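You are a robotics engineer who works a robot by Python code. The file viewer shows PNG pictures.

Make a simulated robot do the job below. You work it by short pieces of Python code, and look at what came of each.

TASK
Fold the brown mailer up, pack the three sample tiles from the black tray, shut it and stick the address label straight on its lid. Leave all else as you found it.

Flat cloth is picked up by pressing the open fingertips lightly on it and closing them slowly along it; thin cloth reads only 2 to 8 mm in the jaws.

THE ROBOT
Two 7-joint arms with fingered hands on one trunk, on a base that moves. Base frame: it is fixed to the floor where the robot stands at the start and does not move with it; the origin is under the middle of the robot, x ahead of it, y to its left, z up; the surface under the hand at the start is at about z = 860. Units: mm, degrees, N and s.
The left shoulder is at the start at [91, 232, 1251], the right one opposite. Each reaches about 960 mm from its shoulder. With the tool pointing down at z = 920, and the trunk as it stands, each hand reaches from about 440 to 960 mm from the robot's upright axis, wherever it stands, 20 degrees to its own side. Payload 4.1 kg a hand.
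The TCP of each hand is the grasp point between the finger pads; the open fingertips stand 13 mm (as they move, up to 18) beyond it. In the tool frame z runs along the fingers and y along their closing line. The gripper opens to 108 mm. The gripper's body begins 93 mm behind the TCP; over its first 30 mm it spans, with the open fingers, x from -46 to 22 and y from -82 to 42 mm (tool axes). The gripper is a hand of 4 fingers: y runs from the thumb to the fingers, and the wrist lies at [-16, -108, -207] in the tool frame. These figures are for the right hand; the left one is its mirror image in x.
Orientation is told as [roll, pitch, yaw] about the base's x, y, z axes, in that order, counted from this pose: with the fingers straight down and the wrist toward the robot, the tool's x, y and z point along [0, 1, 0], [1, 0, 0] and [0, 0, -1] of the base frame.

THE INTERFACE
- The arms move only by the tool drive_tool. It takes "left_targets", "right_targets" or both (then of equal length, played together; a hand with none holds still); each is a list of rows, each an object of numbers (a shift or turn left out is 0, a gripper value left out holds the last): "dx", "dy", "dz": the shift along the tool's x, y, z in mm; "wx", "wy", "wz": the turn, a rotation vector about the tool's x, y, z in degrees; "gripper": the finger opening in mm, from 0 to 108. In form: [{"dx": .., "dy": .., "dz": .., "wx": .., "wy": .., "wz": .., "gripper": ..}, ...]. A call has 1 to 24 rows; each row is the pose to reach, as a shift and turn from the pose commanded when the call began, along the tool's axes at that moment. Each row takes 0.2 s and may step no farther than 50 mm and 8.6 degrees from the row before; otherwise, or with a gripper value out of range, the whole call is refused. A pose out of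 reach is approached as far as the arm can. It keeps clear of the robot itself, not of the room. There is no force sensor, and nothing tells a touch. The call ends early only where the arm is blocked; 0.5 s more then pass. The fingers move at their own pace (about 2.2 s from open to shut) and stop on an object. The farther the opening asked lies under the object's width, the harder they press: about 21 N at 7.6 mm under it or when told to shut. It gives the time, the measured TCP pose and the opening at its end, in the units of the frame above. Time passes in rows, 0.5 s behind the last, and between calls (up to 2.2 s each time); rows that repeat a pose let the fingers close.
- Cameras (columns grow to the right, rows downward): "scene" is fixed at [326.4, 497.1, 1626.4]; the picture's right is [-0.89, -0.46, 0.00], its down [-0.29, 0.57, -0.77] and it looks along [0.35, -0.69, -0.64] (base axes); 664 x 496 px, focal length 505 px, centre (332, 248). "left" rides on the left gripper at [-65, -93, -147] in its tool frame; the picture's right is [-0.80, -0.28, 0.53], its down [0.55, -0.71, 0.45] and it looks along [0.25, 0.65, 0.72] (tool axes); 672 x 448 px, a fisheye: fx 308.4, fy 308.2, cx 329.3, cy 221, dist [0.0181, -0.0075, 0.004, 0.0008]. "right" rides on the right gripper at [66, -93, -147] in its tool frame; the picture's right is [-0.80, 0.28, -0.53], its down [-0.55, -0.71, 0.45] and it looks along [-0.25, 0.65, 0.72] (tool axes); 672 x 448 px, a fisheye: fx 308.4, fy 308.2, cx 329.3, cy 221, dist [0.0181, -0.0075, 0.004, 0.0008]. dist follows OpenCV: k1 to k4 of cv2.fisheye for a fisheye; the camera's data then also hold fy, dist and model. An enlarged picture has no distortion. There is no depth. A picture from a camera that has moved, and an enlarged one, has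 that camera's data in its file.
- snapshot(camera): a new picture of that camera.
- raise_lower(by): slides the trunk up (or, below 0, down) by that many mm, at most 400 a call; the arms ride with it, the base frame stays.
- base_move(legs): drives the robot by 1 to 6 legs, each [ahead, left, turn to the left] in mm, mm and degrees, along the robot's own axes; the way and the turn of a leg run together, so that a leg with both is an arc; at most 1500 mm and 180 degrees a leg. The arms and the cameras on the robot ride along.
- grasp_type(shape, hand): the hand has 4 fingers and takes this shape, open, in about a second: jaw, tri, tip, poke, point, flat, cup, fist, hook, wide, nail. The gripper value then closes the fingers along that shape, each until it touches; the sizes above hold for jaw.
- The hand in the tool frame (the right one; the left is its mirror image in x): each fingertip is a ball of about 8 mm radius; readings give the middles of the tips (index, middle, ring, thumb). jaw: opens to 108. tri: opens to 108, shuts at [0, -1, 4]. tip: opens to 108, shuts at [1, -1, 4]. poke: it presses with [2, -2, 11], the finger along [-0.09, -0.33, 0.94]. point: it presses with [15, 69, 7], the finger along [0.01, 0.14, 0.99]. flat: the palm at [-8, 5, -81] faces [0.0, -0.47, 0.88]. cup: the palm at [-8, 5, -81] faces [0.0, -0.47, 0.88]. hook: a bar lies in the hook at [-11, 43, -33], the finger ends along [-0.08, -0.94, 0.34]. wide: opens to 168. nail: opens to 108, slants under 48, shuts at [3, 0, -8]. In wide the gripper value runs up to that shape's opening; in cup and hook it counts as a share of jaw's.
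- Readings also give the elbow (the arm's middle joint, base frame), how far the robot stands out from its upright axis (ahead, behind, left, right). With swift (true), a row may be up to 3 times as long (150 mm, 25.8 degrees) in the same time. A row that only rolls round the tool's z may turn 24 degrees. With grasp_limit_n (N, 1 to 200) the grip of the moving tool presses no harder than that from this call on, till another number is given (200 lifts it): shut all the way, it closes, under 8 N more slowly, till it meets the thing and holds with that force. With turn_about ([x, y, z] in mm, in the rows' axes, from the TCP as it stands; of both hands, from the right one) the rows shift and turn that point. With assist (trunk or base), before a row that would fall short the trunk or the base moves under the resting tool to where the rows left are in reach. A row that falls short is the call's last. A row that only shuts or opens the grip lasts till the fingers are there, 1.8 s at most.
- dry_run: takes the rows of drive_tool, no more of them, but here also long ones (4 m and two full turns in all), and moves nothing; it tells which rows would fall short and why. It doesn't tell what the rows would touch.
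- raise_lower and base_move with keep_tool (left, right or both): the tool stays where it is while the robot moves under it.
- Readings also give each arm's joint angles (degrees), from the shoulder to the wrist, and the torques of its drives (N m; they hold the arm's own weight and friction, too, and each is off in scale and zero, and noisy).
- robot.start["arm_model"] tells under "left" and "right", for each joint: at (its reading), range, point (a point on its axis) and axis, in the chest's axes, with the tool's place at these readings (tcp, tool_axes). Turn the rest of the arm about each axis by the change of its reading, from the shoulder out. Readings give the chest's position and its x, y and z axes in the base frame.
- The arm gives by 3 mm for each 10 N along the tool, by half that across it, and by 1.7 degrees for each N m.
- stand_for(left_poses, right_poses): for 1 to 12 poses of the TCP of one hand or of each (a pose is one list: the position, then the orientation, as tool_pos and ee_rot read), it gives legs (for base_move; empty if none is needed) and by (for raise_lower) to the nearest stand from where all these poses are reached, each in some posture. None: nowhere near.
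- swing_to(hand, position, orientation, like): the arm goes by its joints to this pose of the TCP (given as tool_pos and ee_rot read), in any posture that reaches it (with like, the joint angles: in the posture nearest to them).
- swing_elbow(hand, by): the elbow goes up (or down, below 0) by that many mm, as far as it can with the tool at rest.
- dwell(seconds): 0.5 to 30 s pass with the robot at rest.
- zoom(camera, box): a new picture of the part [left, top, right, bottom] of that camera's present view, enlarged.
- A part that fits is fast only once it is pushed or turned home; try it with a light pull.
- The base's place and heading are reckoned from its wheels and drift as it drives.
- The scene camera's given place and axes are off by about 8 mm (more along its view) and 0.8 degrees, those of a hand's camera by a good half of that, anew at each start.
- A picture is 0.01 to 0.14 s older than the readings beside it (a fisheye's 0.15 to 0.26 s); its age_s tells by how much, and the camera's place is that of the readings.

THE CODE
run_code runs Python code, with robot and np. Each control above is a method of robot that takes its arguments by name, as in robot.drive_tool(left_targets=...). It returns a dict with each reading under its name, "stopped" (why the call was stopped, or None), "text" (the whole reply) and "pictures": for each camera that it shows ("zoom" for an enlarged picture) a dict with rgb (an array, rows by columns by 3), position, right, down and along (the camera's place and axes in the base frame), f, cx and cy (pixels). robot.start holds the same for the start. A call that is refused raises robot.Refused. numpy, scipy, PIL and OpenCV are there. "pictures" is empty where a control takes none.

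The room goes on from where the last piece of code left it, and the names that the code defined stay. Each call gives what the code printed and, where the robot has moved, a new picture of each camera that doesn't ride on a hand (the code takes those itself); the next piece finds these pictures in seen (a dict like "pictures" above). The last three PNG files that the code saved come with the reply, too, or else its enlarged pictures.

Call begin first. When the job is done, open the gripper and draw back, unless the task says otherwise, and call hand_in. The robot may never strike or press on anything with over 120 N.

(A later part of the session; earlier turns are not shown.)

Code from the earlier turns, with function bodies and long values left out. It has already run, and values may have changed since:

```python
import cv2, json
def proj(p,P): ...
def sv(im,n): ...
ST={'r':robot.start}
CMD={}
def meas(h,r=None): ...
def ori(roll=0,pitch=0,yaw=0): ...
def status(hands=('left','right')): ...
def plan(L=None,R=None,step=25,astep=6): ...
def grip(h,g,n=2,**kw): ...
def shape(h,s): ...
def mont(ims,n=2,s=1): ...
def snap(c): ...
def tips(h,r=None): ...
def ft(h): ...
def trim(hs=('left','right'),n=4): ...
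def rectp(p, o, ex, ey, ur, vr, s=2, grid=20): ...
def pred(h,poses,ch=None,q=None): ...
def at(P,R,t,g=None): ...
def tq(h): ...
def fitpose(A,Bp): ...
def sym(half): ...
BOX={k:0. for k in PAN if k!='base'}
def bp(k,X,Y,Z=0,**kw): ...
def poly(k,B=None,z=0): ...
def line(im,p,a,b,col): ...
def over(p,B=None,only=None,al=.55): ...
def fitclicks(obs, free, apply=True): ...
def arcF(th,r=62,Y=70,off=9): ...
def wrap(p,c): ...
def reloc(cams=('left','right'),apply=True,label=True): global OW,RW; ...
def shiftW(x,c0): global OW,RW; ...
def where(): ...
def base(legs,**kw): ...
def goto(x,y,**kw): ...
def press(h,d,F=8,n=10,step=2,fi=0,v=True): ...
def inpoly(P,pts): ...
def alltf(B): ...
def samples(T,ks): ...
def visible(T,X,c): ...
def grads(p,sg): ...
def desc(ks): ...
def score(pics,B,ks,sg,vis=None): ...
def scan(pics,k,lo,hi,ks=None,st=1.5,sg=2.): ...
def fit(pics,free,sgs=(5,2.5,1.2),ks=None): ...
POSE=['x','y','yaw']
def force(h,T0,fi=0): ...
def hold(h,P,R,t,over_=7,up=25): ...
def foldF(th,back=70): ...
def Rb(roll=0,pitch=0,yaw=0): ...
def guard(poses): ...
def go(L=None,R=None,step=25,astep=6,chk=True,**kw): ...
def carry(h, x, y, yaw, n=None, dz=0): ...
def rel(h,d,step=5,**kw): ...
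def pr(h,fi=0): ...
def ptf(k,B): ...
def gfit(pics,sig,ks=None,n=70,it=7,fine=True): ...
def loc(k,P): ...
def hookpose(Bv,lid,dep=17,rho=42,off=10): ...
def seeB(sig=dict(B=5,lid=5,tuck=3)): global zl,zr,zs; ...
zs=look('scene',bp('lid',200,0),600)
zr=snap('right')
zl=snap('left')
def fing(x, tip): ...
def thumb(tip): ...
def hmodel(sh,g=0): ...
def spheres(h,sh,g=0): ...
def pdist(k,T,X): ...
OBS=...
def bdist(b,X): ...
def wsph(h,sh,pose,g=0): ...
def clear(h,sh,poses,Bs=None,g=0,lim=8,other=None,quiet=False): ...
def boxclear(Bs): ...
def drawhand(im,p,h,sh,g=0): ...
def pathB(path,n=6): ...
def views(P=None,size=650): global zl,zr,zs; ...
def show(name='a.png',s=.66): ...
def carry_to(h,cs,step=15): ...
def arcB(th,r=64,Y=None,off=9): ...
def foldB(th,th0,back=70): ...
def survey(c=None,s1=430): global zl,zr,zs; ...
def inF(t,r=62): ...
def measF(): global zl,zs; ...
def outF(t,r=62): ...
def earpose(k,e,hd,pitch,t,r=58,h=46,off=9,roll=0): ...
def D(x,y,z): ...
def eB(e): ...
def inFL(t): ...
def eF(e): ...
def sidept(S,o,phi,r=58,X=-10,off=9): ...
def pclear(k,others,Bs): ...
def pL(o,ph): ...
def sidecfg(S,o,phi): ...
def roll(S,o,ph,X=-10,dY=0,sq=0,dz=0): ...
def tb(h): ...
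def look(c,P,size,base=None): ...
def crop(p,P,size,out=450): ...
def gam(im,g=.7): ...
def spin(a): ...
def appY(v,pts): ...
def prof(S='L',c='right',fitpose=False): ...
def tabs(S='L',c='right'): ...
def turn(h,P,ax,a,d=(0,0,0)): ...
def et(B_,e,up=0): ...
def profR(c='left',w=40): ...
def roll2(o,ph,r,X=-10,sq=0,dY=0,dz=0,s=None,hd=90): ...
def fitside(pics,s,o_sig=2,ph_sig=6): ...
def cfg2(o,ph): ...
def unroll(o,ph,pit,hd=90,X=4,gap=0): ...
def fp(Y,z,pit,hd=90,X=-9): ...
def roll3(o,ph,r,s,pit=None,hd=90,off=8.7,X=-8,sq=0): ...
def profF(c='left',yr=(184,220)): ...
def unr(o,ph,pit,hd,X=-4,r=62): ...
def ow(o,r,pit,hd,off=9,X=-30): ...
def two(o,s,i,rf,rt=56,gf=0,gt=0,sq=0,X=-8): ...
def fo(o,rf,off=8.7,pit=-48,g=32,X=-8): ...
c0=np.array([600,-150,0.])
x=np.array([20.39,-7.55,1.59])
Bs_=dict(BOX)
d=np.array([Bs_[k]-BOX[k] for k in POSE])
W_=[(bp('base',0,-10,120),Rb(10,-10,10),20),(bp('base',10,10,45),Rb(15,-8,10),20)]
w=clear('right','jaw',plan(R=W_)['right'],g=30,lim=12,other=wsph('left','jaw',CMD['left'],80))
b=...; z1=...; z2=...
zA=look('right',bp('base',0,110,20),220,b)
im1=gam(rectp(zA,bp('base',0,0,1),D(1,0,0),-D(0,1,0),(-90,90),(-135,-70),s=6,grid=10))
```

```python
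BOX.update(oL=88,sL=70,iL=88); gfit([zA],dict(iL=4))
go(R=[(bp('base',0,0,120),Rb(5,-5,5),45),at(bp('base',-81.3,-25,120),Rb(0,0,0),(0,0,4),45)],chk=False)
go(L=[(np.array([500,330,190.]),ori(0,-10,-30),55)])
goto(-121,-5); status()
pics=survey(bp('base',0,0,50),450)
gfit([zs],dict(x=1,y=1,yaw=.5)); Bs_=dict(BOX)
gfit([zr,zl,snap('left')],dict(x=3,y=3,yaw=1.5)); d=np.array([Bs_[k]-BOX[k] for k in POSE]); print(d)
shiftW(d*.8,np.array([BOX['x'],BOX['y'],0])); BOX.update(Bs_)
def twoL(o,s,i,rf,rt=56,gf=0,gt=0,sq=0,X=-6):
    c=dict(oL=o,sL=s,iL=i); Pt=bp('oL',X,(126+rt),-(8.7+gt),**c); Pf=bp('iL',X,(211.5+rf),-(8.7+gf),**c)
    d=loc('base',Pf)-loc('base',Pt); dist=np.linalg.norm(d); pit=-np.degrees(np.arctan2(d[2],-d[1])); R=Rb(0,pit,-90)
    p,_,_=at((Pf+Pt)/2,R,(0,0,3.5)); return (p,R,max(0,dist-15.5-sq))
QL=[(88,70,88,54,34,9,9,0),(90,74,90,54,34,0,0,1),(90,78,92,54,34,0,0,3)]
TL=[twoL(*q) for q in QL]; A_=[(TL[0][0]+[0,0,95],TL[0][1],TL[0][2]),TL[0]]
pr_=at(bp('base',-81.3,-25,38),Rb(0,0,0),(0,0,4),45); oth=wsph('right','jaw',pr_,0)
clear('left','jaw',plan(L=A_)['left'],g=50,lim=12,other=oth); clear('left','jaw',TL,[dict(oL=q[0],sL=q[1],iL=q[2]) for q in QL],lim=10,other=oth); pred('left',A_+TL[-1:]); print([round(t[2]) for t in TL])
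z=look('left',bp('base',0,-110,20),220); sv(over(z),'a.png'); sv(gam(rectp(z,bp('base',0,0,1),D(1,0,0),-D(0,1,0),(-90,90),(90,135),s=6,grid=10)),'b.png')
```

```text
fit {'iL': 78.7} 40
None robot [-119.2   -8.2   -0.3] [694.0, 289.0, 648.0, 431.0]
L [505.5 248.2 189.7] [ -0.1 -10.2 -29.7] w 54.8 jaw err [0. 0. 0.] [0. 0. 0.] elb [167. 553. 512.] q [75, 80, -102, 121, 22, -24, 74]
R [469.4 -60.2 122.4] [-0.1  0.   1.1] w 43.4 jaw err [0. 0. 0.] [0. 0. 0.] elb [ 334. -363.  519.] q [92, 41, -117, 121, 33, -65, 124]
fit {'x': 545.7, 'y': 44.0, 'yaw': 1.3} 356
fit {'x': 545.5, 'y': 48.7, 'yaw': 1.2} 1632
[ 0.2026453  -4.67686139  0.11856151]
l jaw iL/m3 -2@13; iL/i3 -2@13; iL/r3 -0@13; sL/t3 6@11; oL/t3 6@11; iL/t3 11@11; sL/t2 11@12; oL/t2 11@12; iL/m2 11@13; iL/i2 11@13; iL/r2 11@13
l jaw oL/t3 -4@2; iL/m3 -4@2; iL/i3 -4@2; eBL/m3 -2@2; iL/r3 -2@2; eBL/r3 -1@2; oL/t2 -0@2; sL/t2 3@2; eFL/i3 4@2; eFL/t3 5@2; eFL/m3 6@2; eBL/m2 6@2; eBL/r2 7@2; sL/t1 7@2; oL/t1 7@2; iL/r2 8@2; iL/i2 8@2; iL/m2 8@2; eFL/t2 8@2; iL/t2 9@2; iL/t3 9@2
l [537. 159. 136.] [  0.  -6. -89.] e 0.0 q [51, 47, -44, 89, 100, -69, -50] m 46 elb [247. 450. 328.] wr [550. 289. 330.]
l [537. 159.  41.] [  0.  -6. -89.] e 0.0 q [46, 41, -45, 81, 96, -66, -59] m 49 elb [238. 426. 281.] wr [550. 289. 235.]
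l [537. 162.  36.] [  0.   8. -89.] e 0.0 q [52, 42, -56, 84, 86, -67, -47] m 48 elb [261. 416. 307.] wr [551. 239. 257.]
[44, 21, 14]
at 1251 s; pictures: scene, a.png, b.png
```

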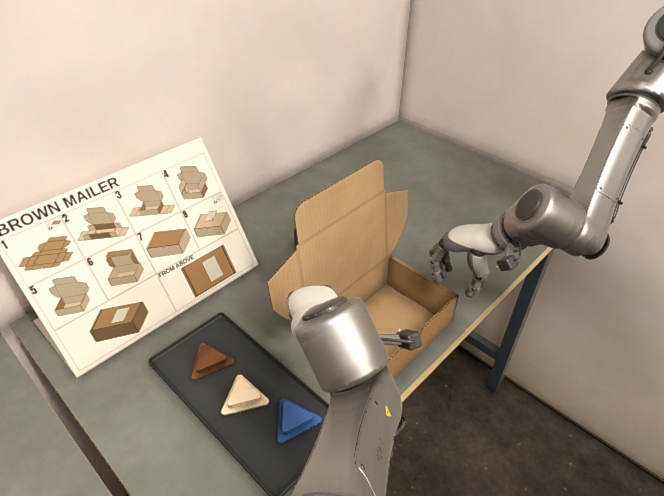

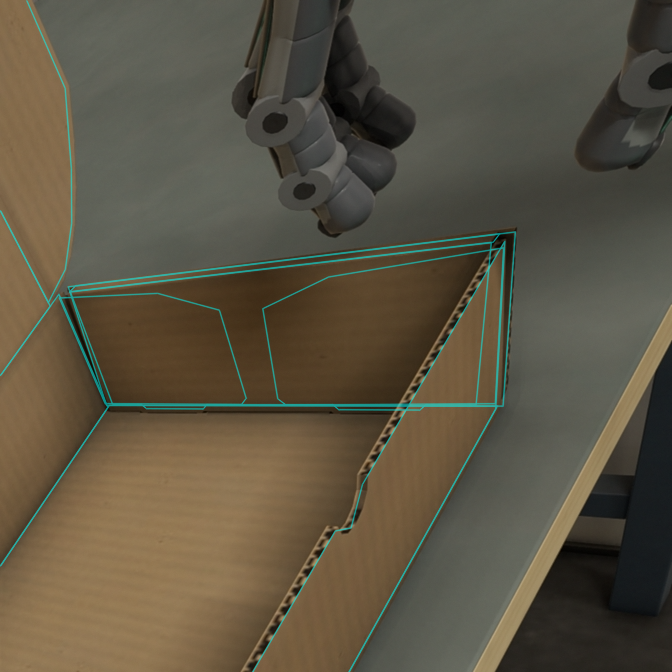

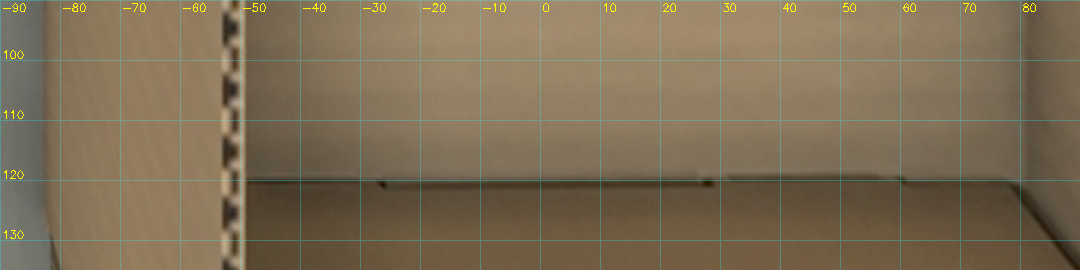

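```python
QL=[(88,70,79,54,34,8,10,0),(89,72,84,54,34,0,1,0),(90,76,90,54,34,0,0,2)]
TL=[twoL(*q) for q in QL]; A_=[(TL[0][0]+[0,0,95],TL[0][1],TL[0][2]),TL[0]]
pr_=at(bp('base',-81.3,-25,38),Rb(0,0,0),(0,0,4),45)
w=clear('left','jaw',plan(L=A_)['left'],g=50,lim=12,other=oth)
go(R=[(pr_[0]+[0,0,75],pr_[1],45),pr_],chk=False); grip('right',0,n=3); rel('right',[0,0,-7],step=2); tb('right')
go(L=A_[:1]); go(L=A_[1:],step=15); tb('left')
go(L=TL[1:],step=4); tb('left'); grip('left',0,n=3); tb('left')
def profL(c='right'):
    robot.dwell(seconds=.5); b=snap(c); z=look(c,bp('base',-80,122,79),55,b)
    return gam(rectp(z,bp('base',-79,0,0),-D(0,1,0),[0,0,-1],(-138,-102),(-96,-68),s=12,grid=4))
def tabL():
    z=look('right',bp('base',20,112,8),150); return gam(rectp(z,bp('base',0,0,1),D(1,0,0),-D(0,1,0),(-30,90),(-135,-85),s=6,grid=10))
sv(mont([profL(),tabL()],2),'b.png')
```

```text
l jaw iL/i3 6@13; iL/m3 6@13; sL/t3 7@11; oL/t3 7@11; iL/r3 7@13; iL/t3 12@11
r tips in box [[-78.4, -16.4, 36.4], [-78.4, -35.6, 37.7], [-78.8, -50.9, 40.0], [-91.7, -23.6, 37.5]] w 0.1 e [-1.4  0.8  4.7]
l tips in box [[-13.8, 82.7, 44.3], [5.4, 81.5, 44.2], [22.4, 81.7, 49.4], [-1.9, 148.3, 32.9]] w 51.4 e [ 0.8  1.9 -0.6]
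l tips in box [[-13.9, 103.4, 32.8], [4.2, 101.1, 31.9], [22.0, 102.6, 35.7], [-6.5, 132.2, 38.4]] w 22.5 e [-0.   1.3  2. ]
l tips in box [[-12.0, 108.3, 33.9], [5.4, 106.2, 32.9], [23.3, 105.4, 35.9], [-6.0, 129.0, 37.7]] w 11.8 e [1.2 1.9 1.6]
at 1265 s; pictures: scene, b.png
```

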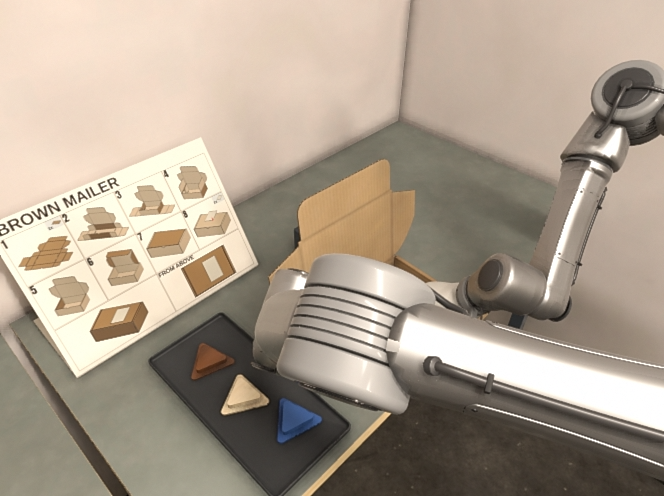

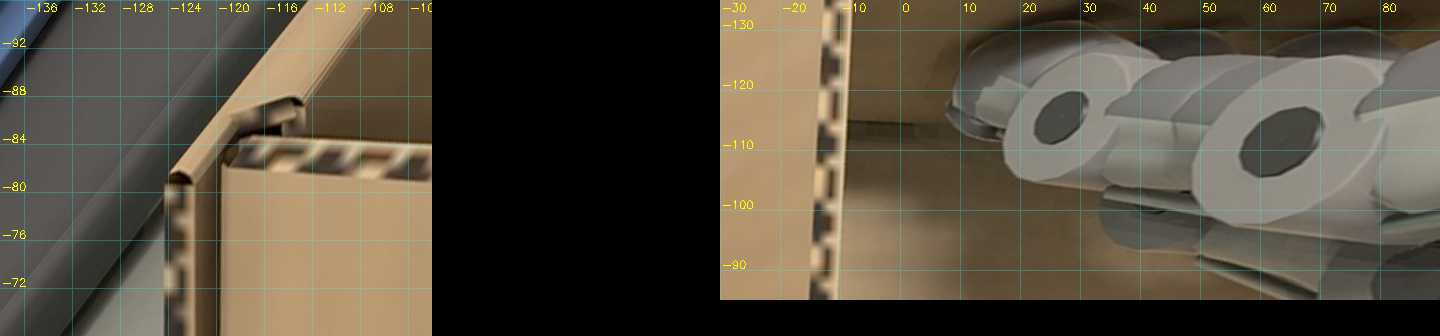

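```python
p0=CMD['left'][0].copy()+[0,0,1.5]; ws=[]
for k in range(6):
    for d in (7,-7):
        go(L=[p0+D(0,d,0)]*2,step=7); ws.append(ST['r']['left_width'])
    if max(ws[-2:])<8.7: break
print(ws); go(L=[p0],step=7); tb('left'); tb('right'); ims=[profL(),tabL()]
sv(mont(ims,2),'b.png')
```

```text
[9.3, 9.1, 9.0, 9.2, 9.2, 8.4, 9.6, 9.8, 10.1, 8.9, 9.8, 9.2]
l tips in box [[-15.6, 107.0, 33.4], [1.3, 105.7, 34.1], [20.1, 104.7, 36.5], [-8.5, 125.7, 37.9]] w 9.6 e [-1.6 -0.8  0.7]
r tips in box [[-78.9, -18.3, 34.1], [-77.0, -37.6, 36.0], [-80.1, -53.5, 37.6], [-92.0, -25.8, 35.7]] w 0.8 e [-0.3 -1.8  3.4]
at 1279 s; pictures: scene, b.png
```

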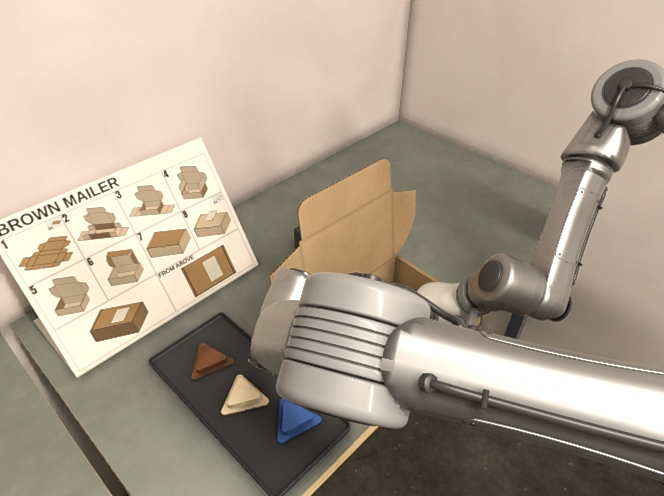

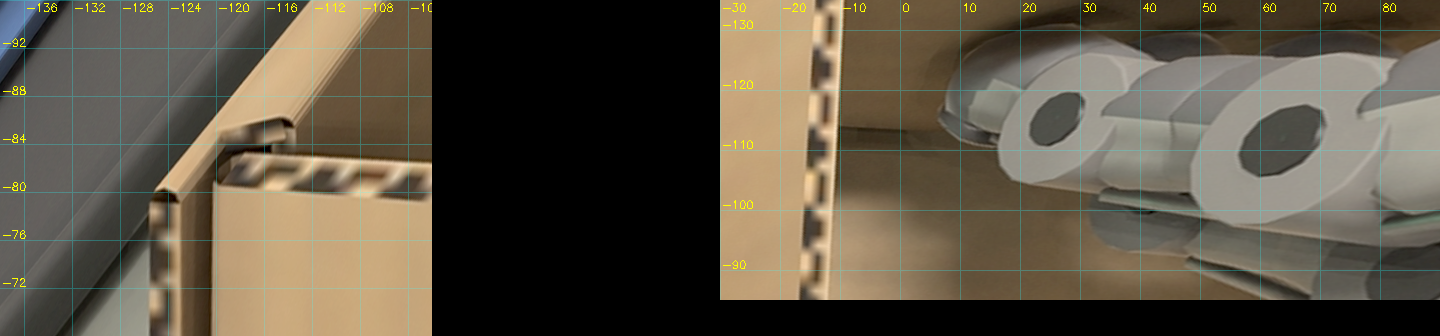

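```python
go(L=[turn('left',tips('left')[3],D(1,0,0),6,D(0,-1,-5))],step=3,astep=2); tb('left'); ims=[profL()]
grip('left',45,n=2); go(L=[CMD['left'][0]+[0,0,90]],step=15); go(L=[(np.array([500,300,190.]),ori(0,-10,-30),60)])
ims+=[profL()]
rel('right',[0,0,5],step=2); grip('right',45,n=2); go(R=[CMD['right'][0]+[0,0,85]],chk=False)
go(R=[(bp('base',-10,-20,125),Rb(10,-10,10),20),(bp('base',10,0,60),Rb(15,-8,10),20)],chk=False)
BOX.update(oL=89,sL=80,iL=101)
pics=survey(bp('base',0,30,40),380); gfit(pics,dict(x=4,y=4,yaw=2,F=2,B=1.5,lid=2))
zA=look('right',bp('base',0,110,20),220)
ims+=[gam(rectp(zA,bp('base',0,0,1),D(1,0,0),-D(0,1,0),(-90,90),(-135,-85),s=6,grid=10))]
sv(mont(ims[:2],2),'b.png'); sv(ims[2],'c.png'); sv(over(zA),'a.png')
```

```text
l tips in box [[-14.7, 107.6, 32.4], [3.2, 107.3, 33.4], [21.1, 105.4, 34.2], [-7.6, 127.9, 38.0]] w 10.3 e [-0.6  0.6  5.6]
fit {'x': 542.4, 'y': 40.3, 'yaw': -1.3, 'F': 89.9, 'B': 84.1, 'lid': -0.6} 1250
at 1296 s; pictures: scene, b.png, c.png, a.png
```

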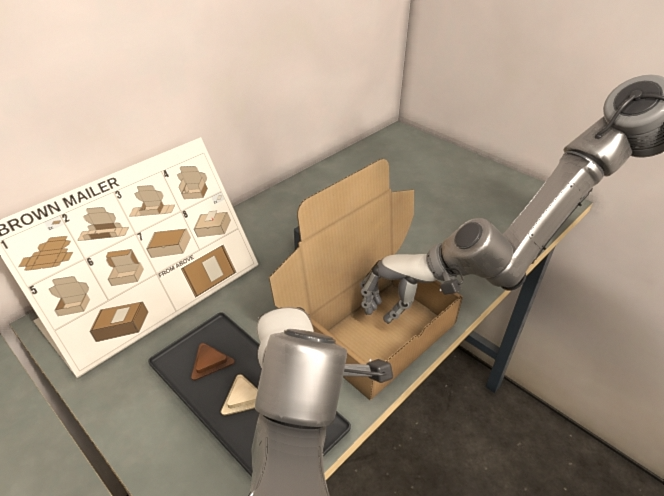

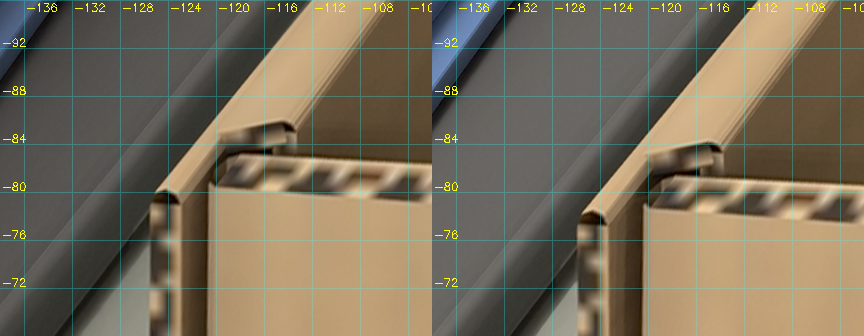

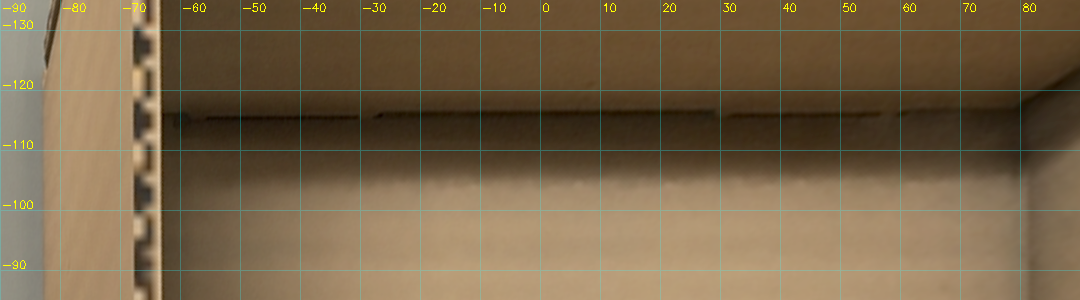

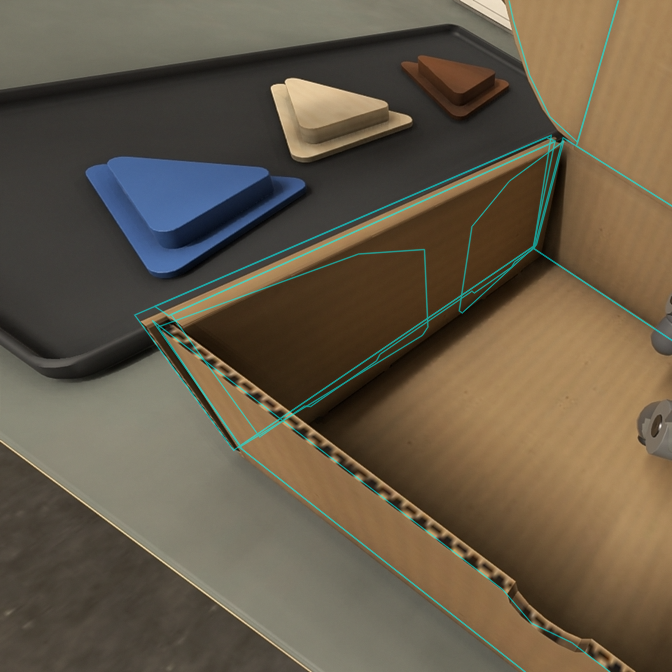

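```python
go(R=[(bp('base',-20,10,130),Rb(5,-10,10),20)],L=[(np.array([500,420,150.]),ori(0,-8,-10),80)],chk=False)
robot.dwell(seconds=.5)
tl1=look('left',[630,325,15],300); tr1=look('right',[630,325,15],300); ts=look('scene',[630,325,15],360)
ims=[gam(rectp(p,[0,0,16],[0,-1,0],[-1,0,0],(-400,-250),(-790,-480),s=2.8,grid=20)) for p in (tl1,tr1,ts)]
sv(mont(ims,3),'a.png'); sv(mont([gam(tl1['rgb']),gam(tr1['rgb'])],2),'b.png'); print(tl1['position'],tr1['position'],ts['position'])
```

```text
[374.2460589  374.88618152 291.34719306] [397.45396327  83.05836743 272.38747633] [173.58074069 573.47817489 776.59200087]
at 1298 s; pictures: scene, a.png, b.png
```

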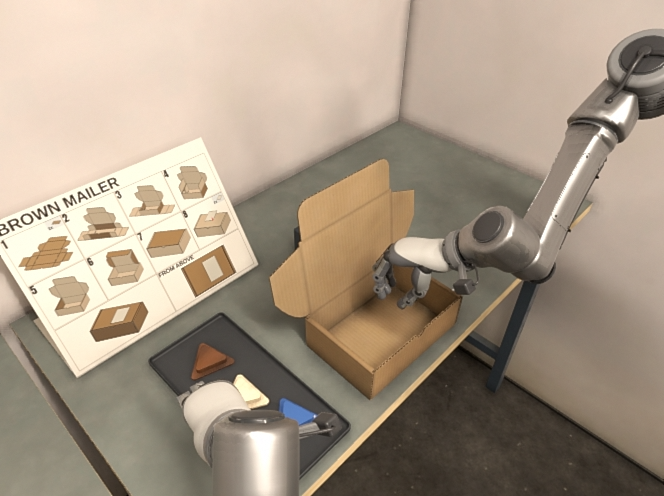

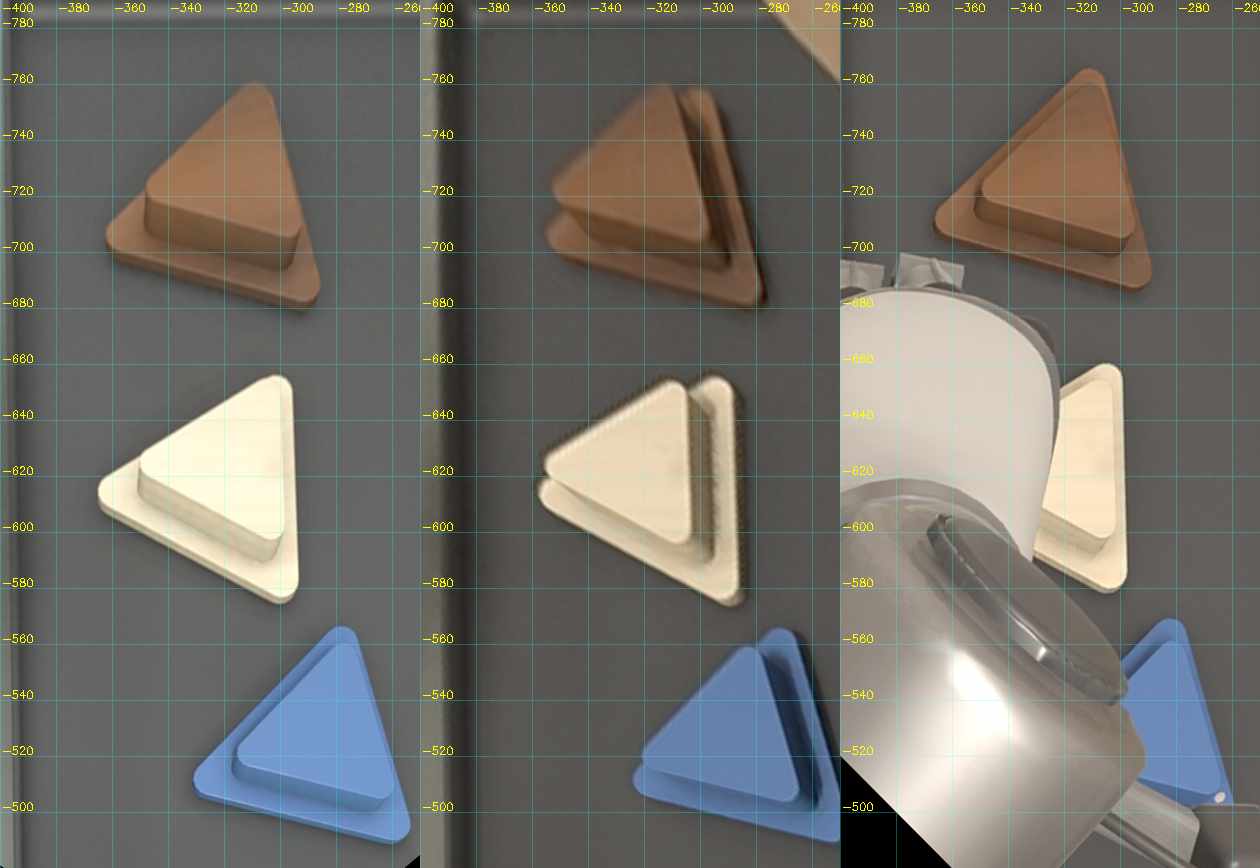

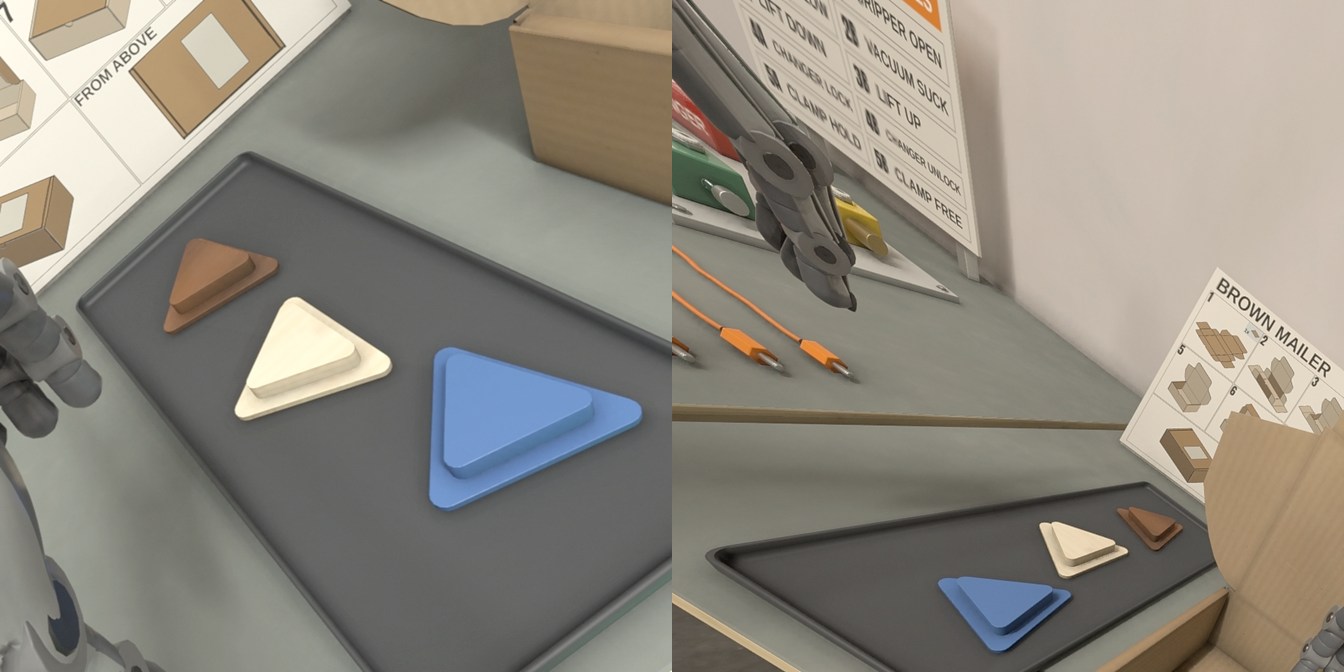

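```python
from scipy.optimize import minimize
from scipy.ndimage import gaussian_filter, map_coordinates
def rtri(x,y,a,ri,rc,z,n=7):
    P=[];N=[]
    for k in range(3):
        ak=np.radians(a+120*k); c=2*(ri-rc)*np.array([np.cos(ak),np.sin(ak)]); c2=2*(ri-rc)*np.array([np.cos(ak+2.0944),np.sin(ak+2.0944)])
        for t in np.radians(np.linspace(-60,60,n)): u=np.array([np.cos(ak+t),np.sin(ak+t)]); P.append(c+rc*u); N.append(u)
        for s_ in np.linspace(0,1,n+4)[1:-1]: P.append(c+(c2-c)*s_+rc*u); N.append(u)
    P=np.array(P)+[x,y]; return np.c_[P,np.full(len(P),z)],np.c_[np.array(N),np.zeros(len(P))]
TG=dict(zt=21.,ri=18.5,rc=6.5,RI=25.5,RC=7.,hb=11.)
TILE={'blue':[526.8,285.3,-12.3],'cream':[619.7,320,-28.5],'brown':[722.5,317.3,-12.6]}
def gimg(p,sg):
    k=('g',sg)
    if k not in p:
        I=np.sqrt(p['rgb'].astype(np.float32)); p[k]=[(gaussian_filter(I[...,c],sg,order=(0,1)),gaussian_filter(I[...,c],sg,order=(1,0))) for c in range(3)]
    return p[k]
def escore(p,P,N,sg,mask=None):
    uv=proj(p,P); T=np.cross([0,0,1],N); t=proj(p,P+T*.5)-uv; t/=np.linalg.norm(t,axis=1)[:,None]+1e-9; s=0
    for gx,gy in gimg(p,sg): s=s+(map_coordinates(gx,[uv[:,1],uv[:,0]],order=1)*t[:,1]-map_coordinates(gy,[uv[:,1],uv[:,0]],order=1)*t[:,0])**2
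    s=np.minimum(np.sqrt(s)*sg,1.0)**.7
    return s.sum() if mask is None else s[mask].sum()
def tscore(pics,t,G,sg):
    s=0
    for p in pics:
        s+=escore(p,*rtri(*t,G['ri'],G['rc'],G['zt']),sg); P,N=rtri(*t,G['RI'],G['RC'],G['zt']-G['hb']); v=p['position']-P; v=v/v[:,2:]
        s+=escore(p,P,N,sg,(v*N).sum(1)>-.4)
    return s
def tfit(pics,name,geo=()):
    x=np.r_[TILE[name],[TG[k] for k in geo]]
    for sg in (4,2,1.2):
        r=minimize(lambda x:-tscore(pics,x[:3],dict(TG,**dict(zip(geo,x[3:]))),sg),x,method='Powell',options=dict(xtol=.05,ftol=1e-3,maxiter=6),bounds=[(v-3.5,v+3.5) for v in x]); x=r.x
    TILE[name]=list(x[:3]); print(name,x.round(1),round(-r.fun)); return dict(zip(geo,x[3:]))
def tover(p,names):
    im=gam(p['rgb']).copy()
    for n in names:
        for P,_ in (rtri(*TILE[n],TG['ri'],TG['rc'],TG['zt']),rtri(*TILE[n],TG['RI'],TG['RC'],TG['zt']-TG['hb'])):
            for u in proj(p,P): cv2.circle(im,(int(round(u[0])),int(round(u[1]))),1,(255,0,255),-1)
    return im
g=tfit([tl1,tr1],'blue',('zt','ri','RI','hb')); print(g); TG.update(g)
tfit([tl1,tr1],'cream',('zt',)); tfit([tl1,tr1,ts],'brown',('zt',))
go(R=[(np.array([420,-170,170.]),ori(0,-20,10))],chk=False)
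shape('left','tri'); grip('left',49,n=2); print(ft('left'),ST['r']['left_width']); grip('left',64,n=2); print(ft('left'),ST['r']['left_width'])
sv(mont([tover(tl1,TILE),tover(tr1,TILE)],2),'a.png'); status()
```

```text
blue [526.  285.4 -13.7  21.3  18.9  26.4  10.9] 151
{'zt': np.float64(21.34764040125547), 'ri': np.float64(18.922301101492145), 'RI': np.float64(26.419690916420613), 'hb': np.float64(10.850652533128214)}
cream [621.1 319.6 -27.7  21.3] 150
brown [727.5 318.2 -16.   18.2] 187
[[ -8.6  31.7   5.4]
 [ 10.1  32.4   4. ]
 [ 26.9  -8.5 -59. ]
 [  2.7 -31.9   3.1]] 48.6
[[-10.   38.7   5.4]
 [  9.3  38.7   4. ]
 [ 26.9  -8.5 -59. ]
 [  4.8 -40.2   2.7]] 62.0
L [497.2 418.2 151.1] [ 0.2 -8.2 -9.9] w 62.0 tri err [-2.8 -1.8  1.1] [ 0.2 -0.2  0.1] elb [121. 570. 554.] q [78, 87, -121, 105, -10, -14, 116]
R [ 420.4 -169.8  169.7] [  0.1 -20.2  10.2] w 18.8 jaw err [ 0.4  0.2 -0.3] [ 0.1 -0.2  0.2] elb [ 259. -498.  509.] q [81, 61, -125, 135, -12, -72, 126]
at 1304 s; pictures: scene, a.png
```

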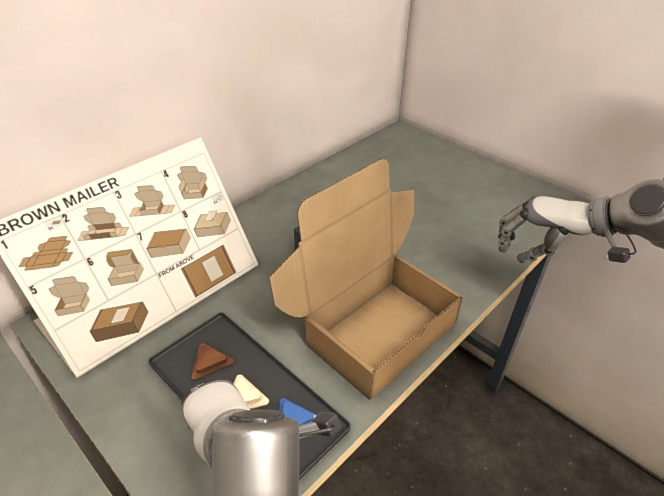

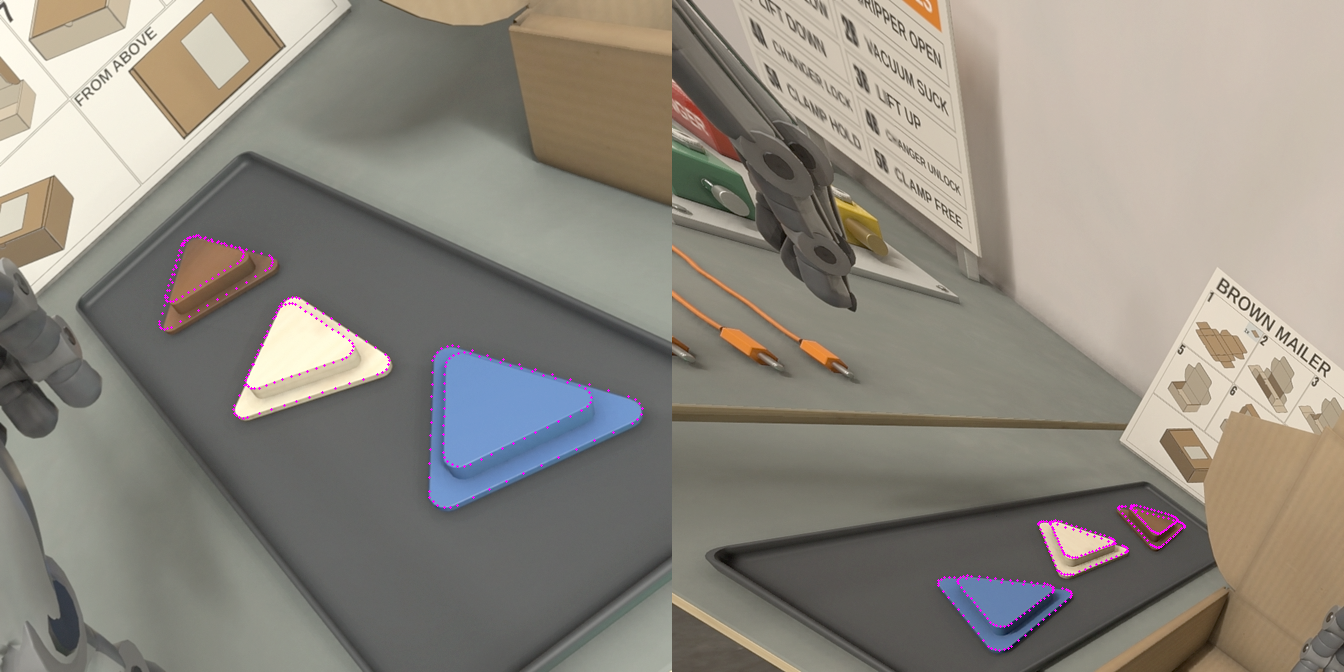

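```python
OBS['tray']=([450,228,0],[815,415,12])
def tpose(name,z,g=None):
    x,y,a=TILE[name]; hd=min([(a+120*k+180+180)%360-180 for k in range(3)],key=lambda h:abs(h+65)); u=-np.array([np.cos(np.radians(hd)),np.sin(np.radians(hd))])
    return at([x+6.2*u[0],y+6.2*u[1],z],ori(0,-1.5,hd),(2,0,3.8),g)
def thover(name):
    h=tpose(name,62,66); go(L=[(h[0]+[0,0,60],h[1],66),h]); trim('left'); robot.dwell(seconds=.5)
    z=look('left',TILE[name][:2]+[15],130); tfit([z],name); return z
z=thover('blue'); status(['left']); T0=tq('left')
go(L=[tpose('blue',26)],step=10)
for zz in (20,17.5):
    go(L=[tpose('blue',zz)],step=3); print(zz,tips('left').round(1)[[0,1,3]].tolist(),(meas('left')[0]-CMD['left'][0]).round(1))
robot.dwell(seconds=.5); z2=look('left',TILE['blue'][:2]+[15],130)
sv(mont([tover(z,['blue']),gam(z2['rgb'])],2),'a.png')
```

```text
trim left [-0.4  0.1  1. ] [-0.   -0.    0.21]
blue [523.7 286.2 -14. ] 59
L [520.8 290.5  67. ] [  0.   -1.5 -73.5] w 65.2 tri err [-1.1 -0.5  0.2] [ 0.  0. -0.] elb [235. 501. 454.] q [68, 63, -107, 73, -19, 37, 80]
20 [[520.7, 250.7, 20.3], [538.5, 256.4, 21.0], [510.8, 333.1, 19.9]] [-1.8  0.2  0.3]
17.5 [[521.4, 249.6, 18.7], [539.1, 255.2, 19.4], [511.4, 332.0, 18.3]] [-1.1 -1.   1.2]
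at 1313 s; pictures: scene, a.png
```

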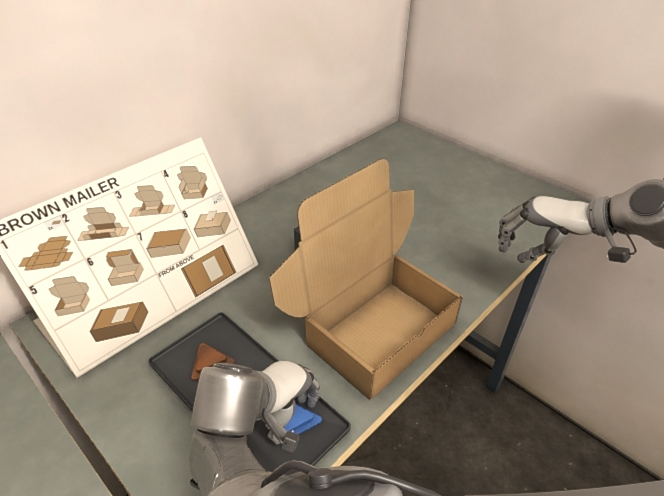

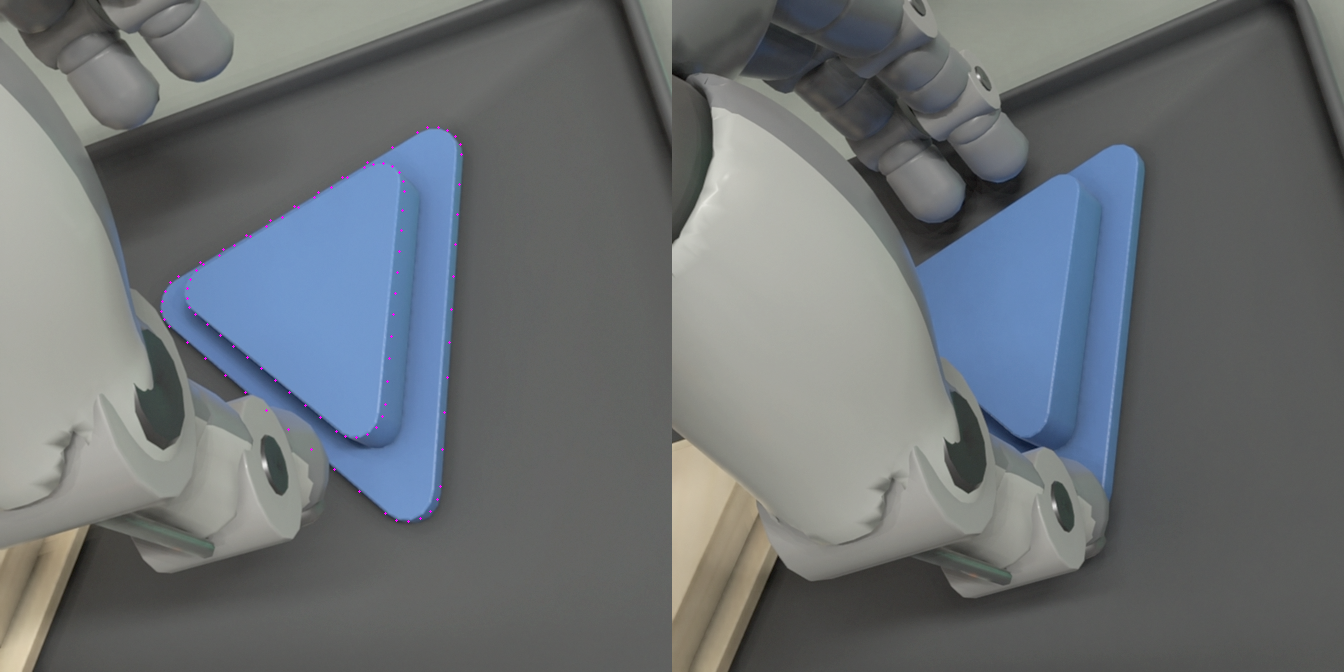

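```python
for zz in (16,14.5,13):
    go(L=[tpose('blue',zz)],step=3); e=(meas('left')[0]-CMD['left'][0]); print(zz,tips('left').round(1)[[0,1,3]].tolist(),e.round(1),force('left',T0).round(1))
    if e[2]>2.5: break
sv(gam(look('left',TILE['blue'][:2]+[15],130)['rgb']),'a.png')
```

```text
16 [[522.2, 251.1, 16.4], [539.9, 256.7, 17.1], [512.2, 333.4, 16.0]] [-0.3  0.5  0.4] [ 0.3 -0.9 -1.9]
14.5 [[521.8, 250.3, 14.2], [539.5, 256.0, 15.0], [511.8, 332.7, 14.0]] [-0.7 -0.2 -0.2] [ 0.3 -0.9  0. ]
13 [[521.6, 250.7, 13.6], [539.3, 256.3, 14.4], [511.6, 333.1, 13.6]] [-0.9  0.1  0.8] [ 0.4 -0.1  2.7]
at 1315 s; pictures: scene, a.png
```

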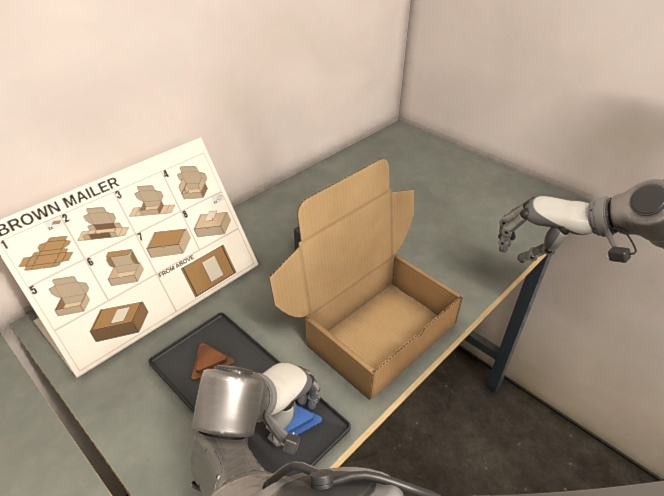

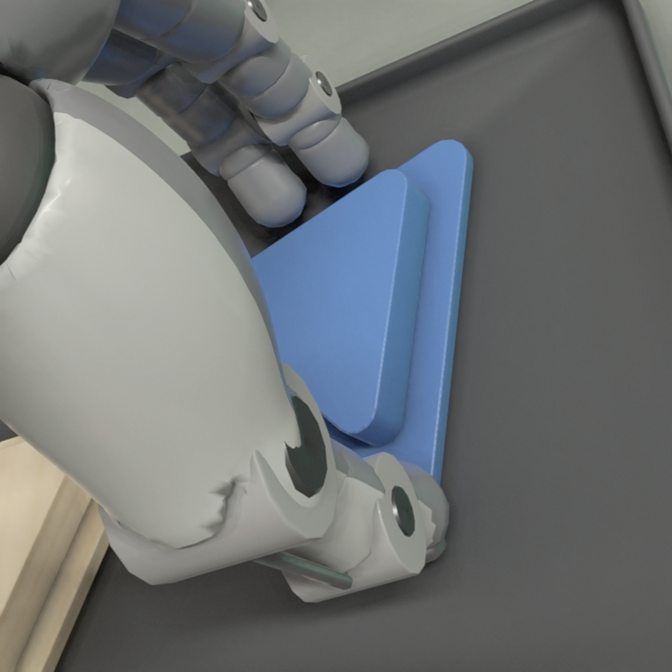

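```python
TG.update(zt=18.,ri=18.9,RI=26.3)
go(L=[tpose('blue',15)],step=3); grip('left',0,n=3,grasp_limit_n=14); print(ST['r']['left_width'],ft('left'))
rel('left',[0,0,25],step=6); print(ST['r']['left_width']); robot.dwell(seconds=.5)
z2=look('left',TILE['blue'][:2]+[40],130); z3=look('right',TILE['blue'][:2]+[40],160)
sv(mont([gam(z2['rgb']),gam(z3['rgb'])],2),'a.png')
```

```text
50.8 [[ -8.8  31.8   3.7]
 [  9.8  33.4   3.7]
 [ 27.5  -6.7 -63.8]
 [  2.1 -36.8   3. ]]
50.7
at 1319 s; pictures: scene, a.png
```

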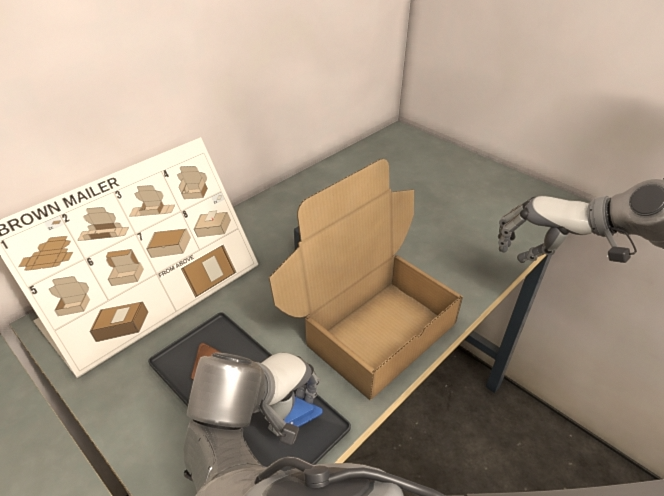

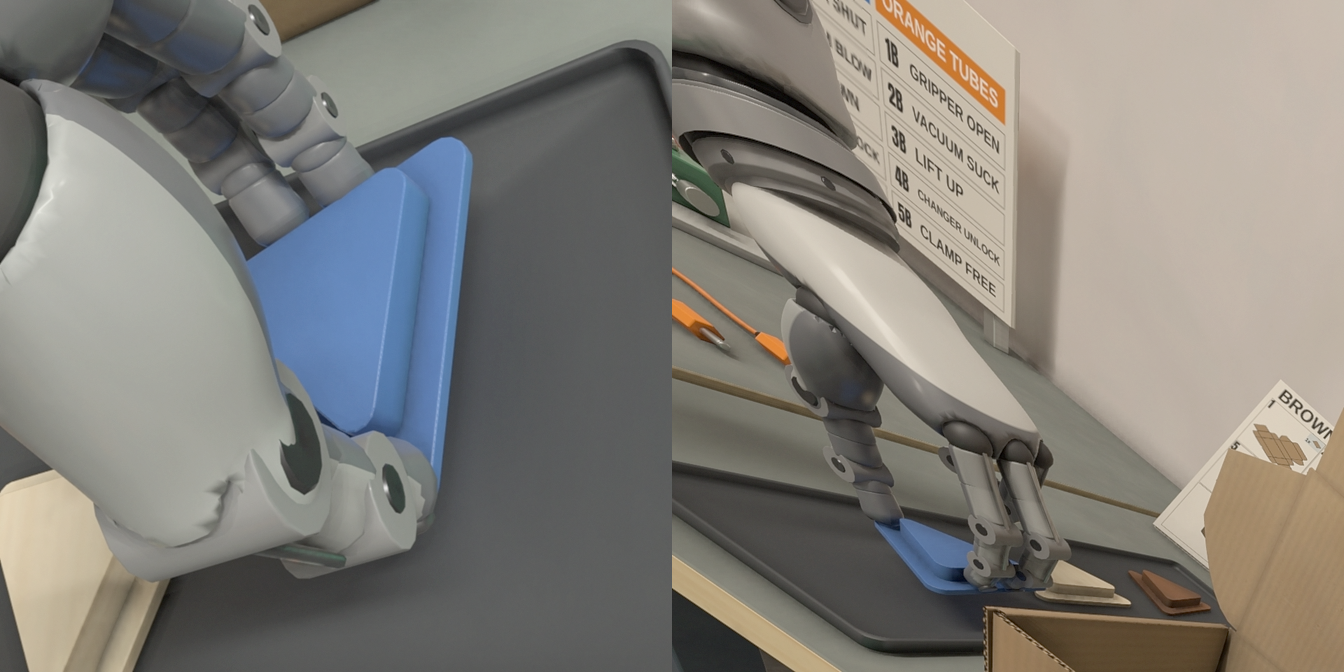

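```python
def ppose(X,Y,hd,z,g=None): return at(bp('base',X,Y,z-1),Rb(0,-1.5,hd),(1.5,4.2,3.8),g)
def place(X,Y,hd):
    oth=wsph('right','jaw',CMD['right'],20)
    up=(np.r_[CMD['left'][0][:2],135],CMD['left'][1]); mid=(np.array([520,250,135.]),ori(0,-1.5,(hd-70)/2))
    W_=[up,mid,ppose(X,Y,hd,128),ppose(X,Y,hd,24)]
    w=clear('left','jaw',plan(L=W_)['left'],g=56,lim=10,other=oth)
    if min([v[0] for k,v in w.items() if k[0] not in('tray','table','base')]+[99])<4: return False
    go(L=W_[:3],step=20,astep=5); print('w',ST['r']['left_width']); go(L=W_[3:],step=14)
    T0=tq('left')
    for zz in (16,14,12.5):
        go(L=[ppose(X,Y,hd,zz)],step=4); e=meas('left')[0]-CMD['left'][0]; print(zz,tips('left')[[0,1,3],2].round(1),e.round(1),force('left',T0).round(1))
    grip('left',62,n=2); go(L=[CMD['left'][0]+[0,0,20]],step=7); go(L=[CMD['left'][0]+[0,0,105]],step=25); return True
print(place(2,-62,0))
pics=survey(bp('base',0,0,30),380); gfit(pics,dict(x=1.5,y=1.5,yaw=1,F=1.5,B=1.5)); show()
```

```text
l jaw clear
w 49.8
16 [16.3 15.  15.8] [-0.3 -1.9 -0.5] [-0.7 -0.3  1.7]
14 [15.6 14.3 15.1] [-0.5 -0.6  0.8] [-3.5  2.2  5.8]
12.5 [15.5 14.2 15. ] [-0.6 -0.7  2.2] [-1.5  0.9  5.6]
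True
fit {'x': 544.1, 'y': 39.8, 'yaw': -1.1, 'F': 90.3, 'B': 83.7} 1331
at 1335 s; pictures: scene, a.png
```

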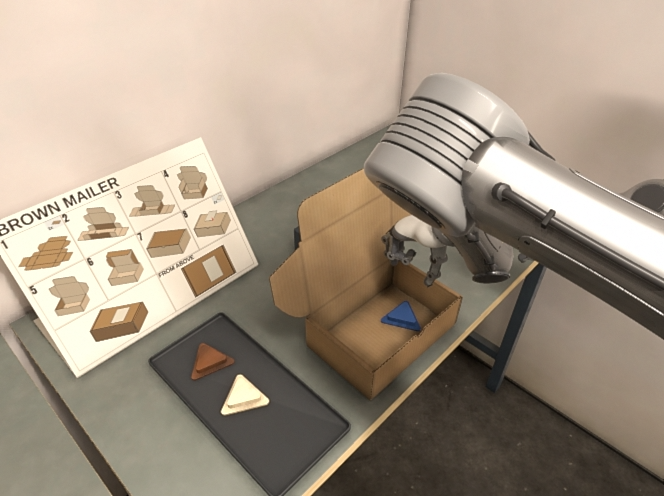

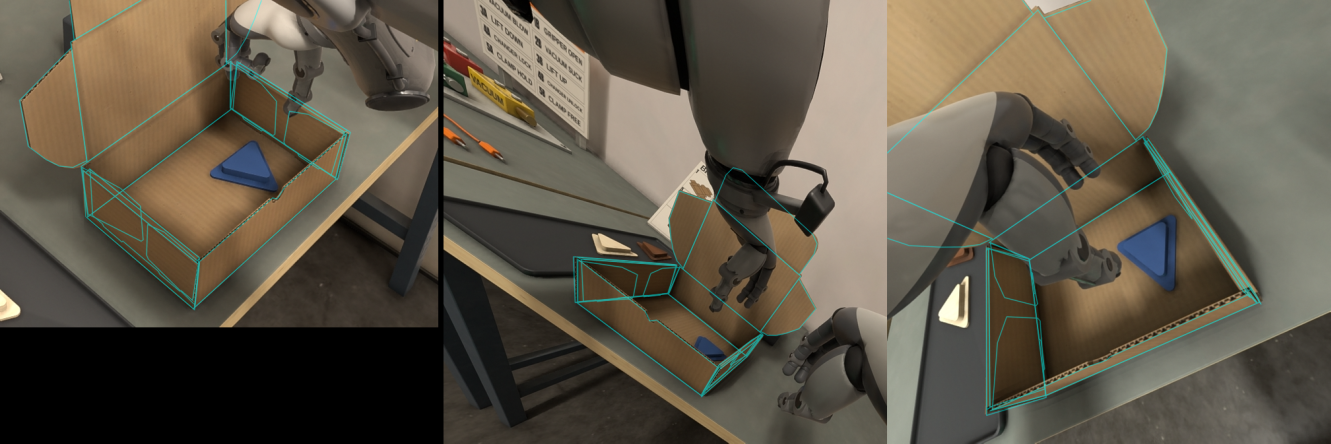

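```python
def pick(name):
    h=tpose(name,135,66); W_=[(np.array([520,200,150.]),ori(0,-1.5,-30),66),(np.r_[h[0][0]*.3+520*.7,300,150],ori(0,-1.5,-55),66),h]
    w=clear('left','jaw',plan(L=W_)['left'],g=66,lim=10,other=wsph('right','jaw',CMD['right'],20)); assert not w
    go(L=W_); z=thover(name); T0=tq('left')
    go(L=[tpose(name,24)],step=10); go(L=[tpose(name,15)],step=3); print(tips('left').round(1)[[0,1,3]].tolist(),(meas('left')[0]-CMD['left'][0]).round(1))
    grip('left',0,n=3,grasp_limit_n=14); print(ST['r']['left_width'],ft('left').tolist())
    rel('left',[0,0,25],step=6); print(ST['r']['left_width']); robot.dwell(seconds=.5)
    z2=look('left',TILE[name][:2]+[40],130); sv(mont([tover(z,[name]),gam(z2['rgb'])],2),'a.png')
TILE['cream'][0]-=1
pick('cream'); status(['left'])
```

```text
l jaw clear
trim left [1.9 1.6 9.6] [ 0.1  -0.12 -0.38]
cream [621.5 316.3 -28.2] 69
[[607.3, 283.8, 55.0], [625.6, 283.3, 56.0], [618.6, 365.4, 54.7]] [-4.2  2.  39.9]
0.1 [[-10.6, 3.4, 5.3], [9.4, 0.2, 2.5], [26.8, -7.2, -65.3], [-1.7, -3.7, 2.2]]
0.1
L [611.9 322.6  85.5] [  0.1  -1.4 -88.1] w 0.1 tri err [-7.3  0.1 41.7] [ 0.1 -0.1  0. ] elb [303. 392. 400.] q [71, 42, -122, 26, 0, 73, 62]
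at 1353 s; pictures: scene, a.png
```

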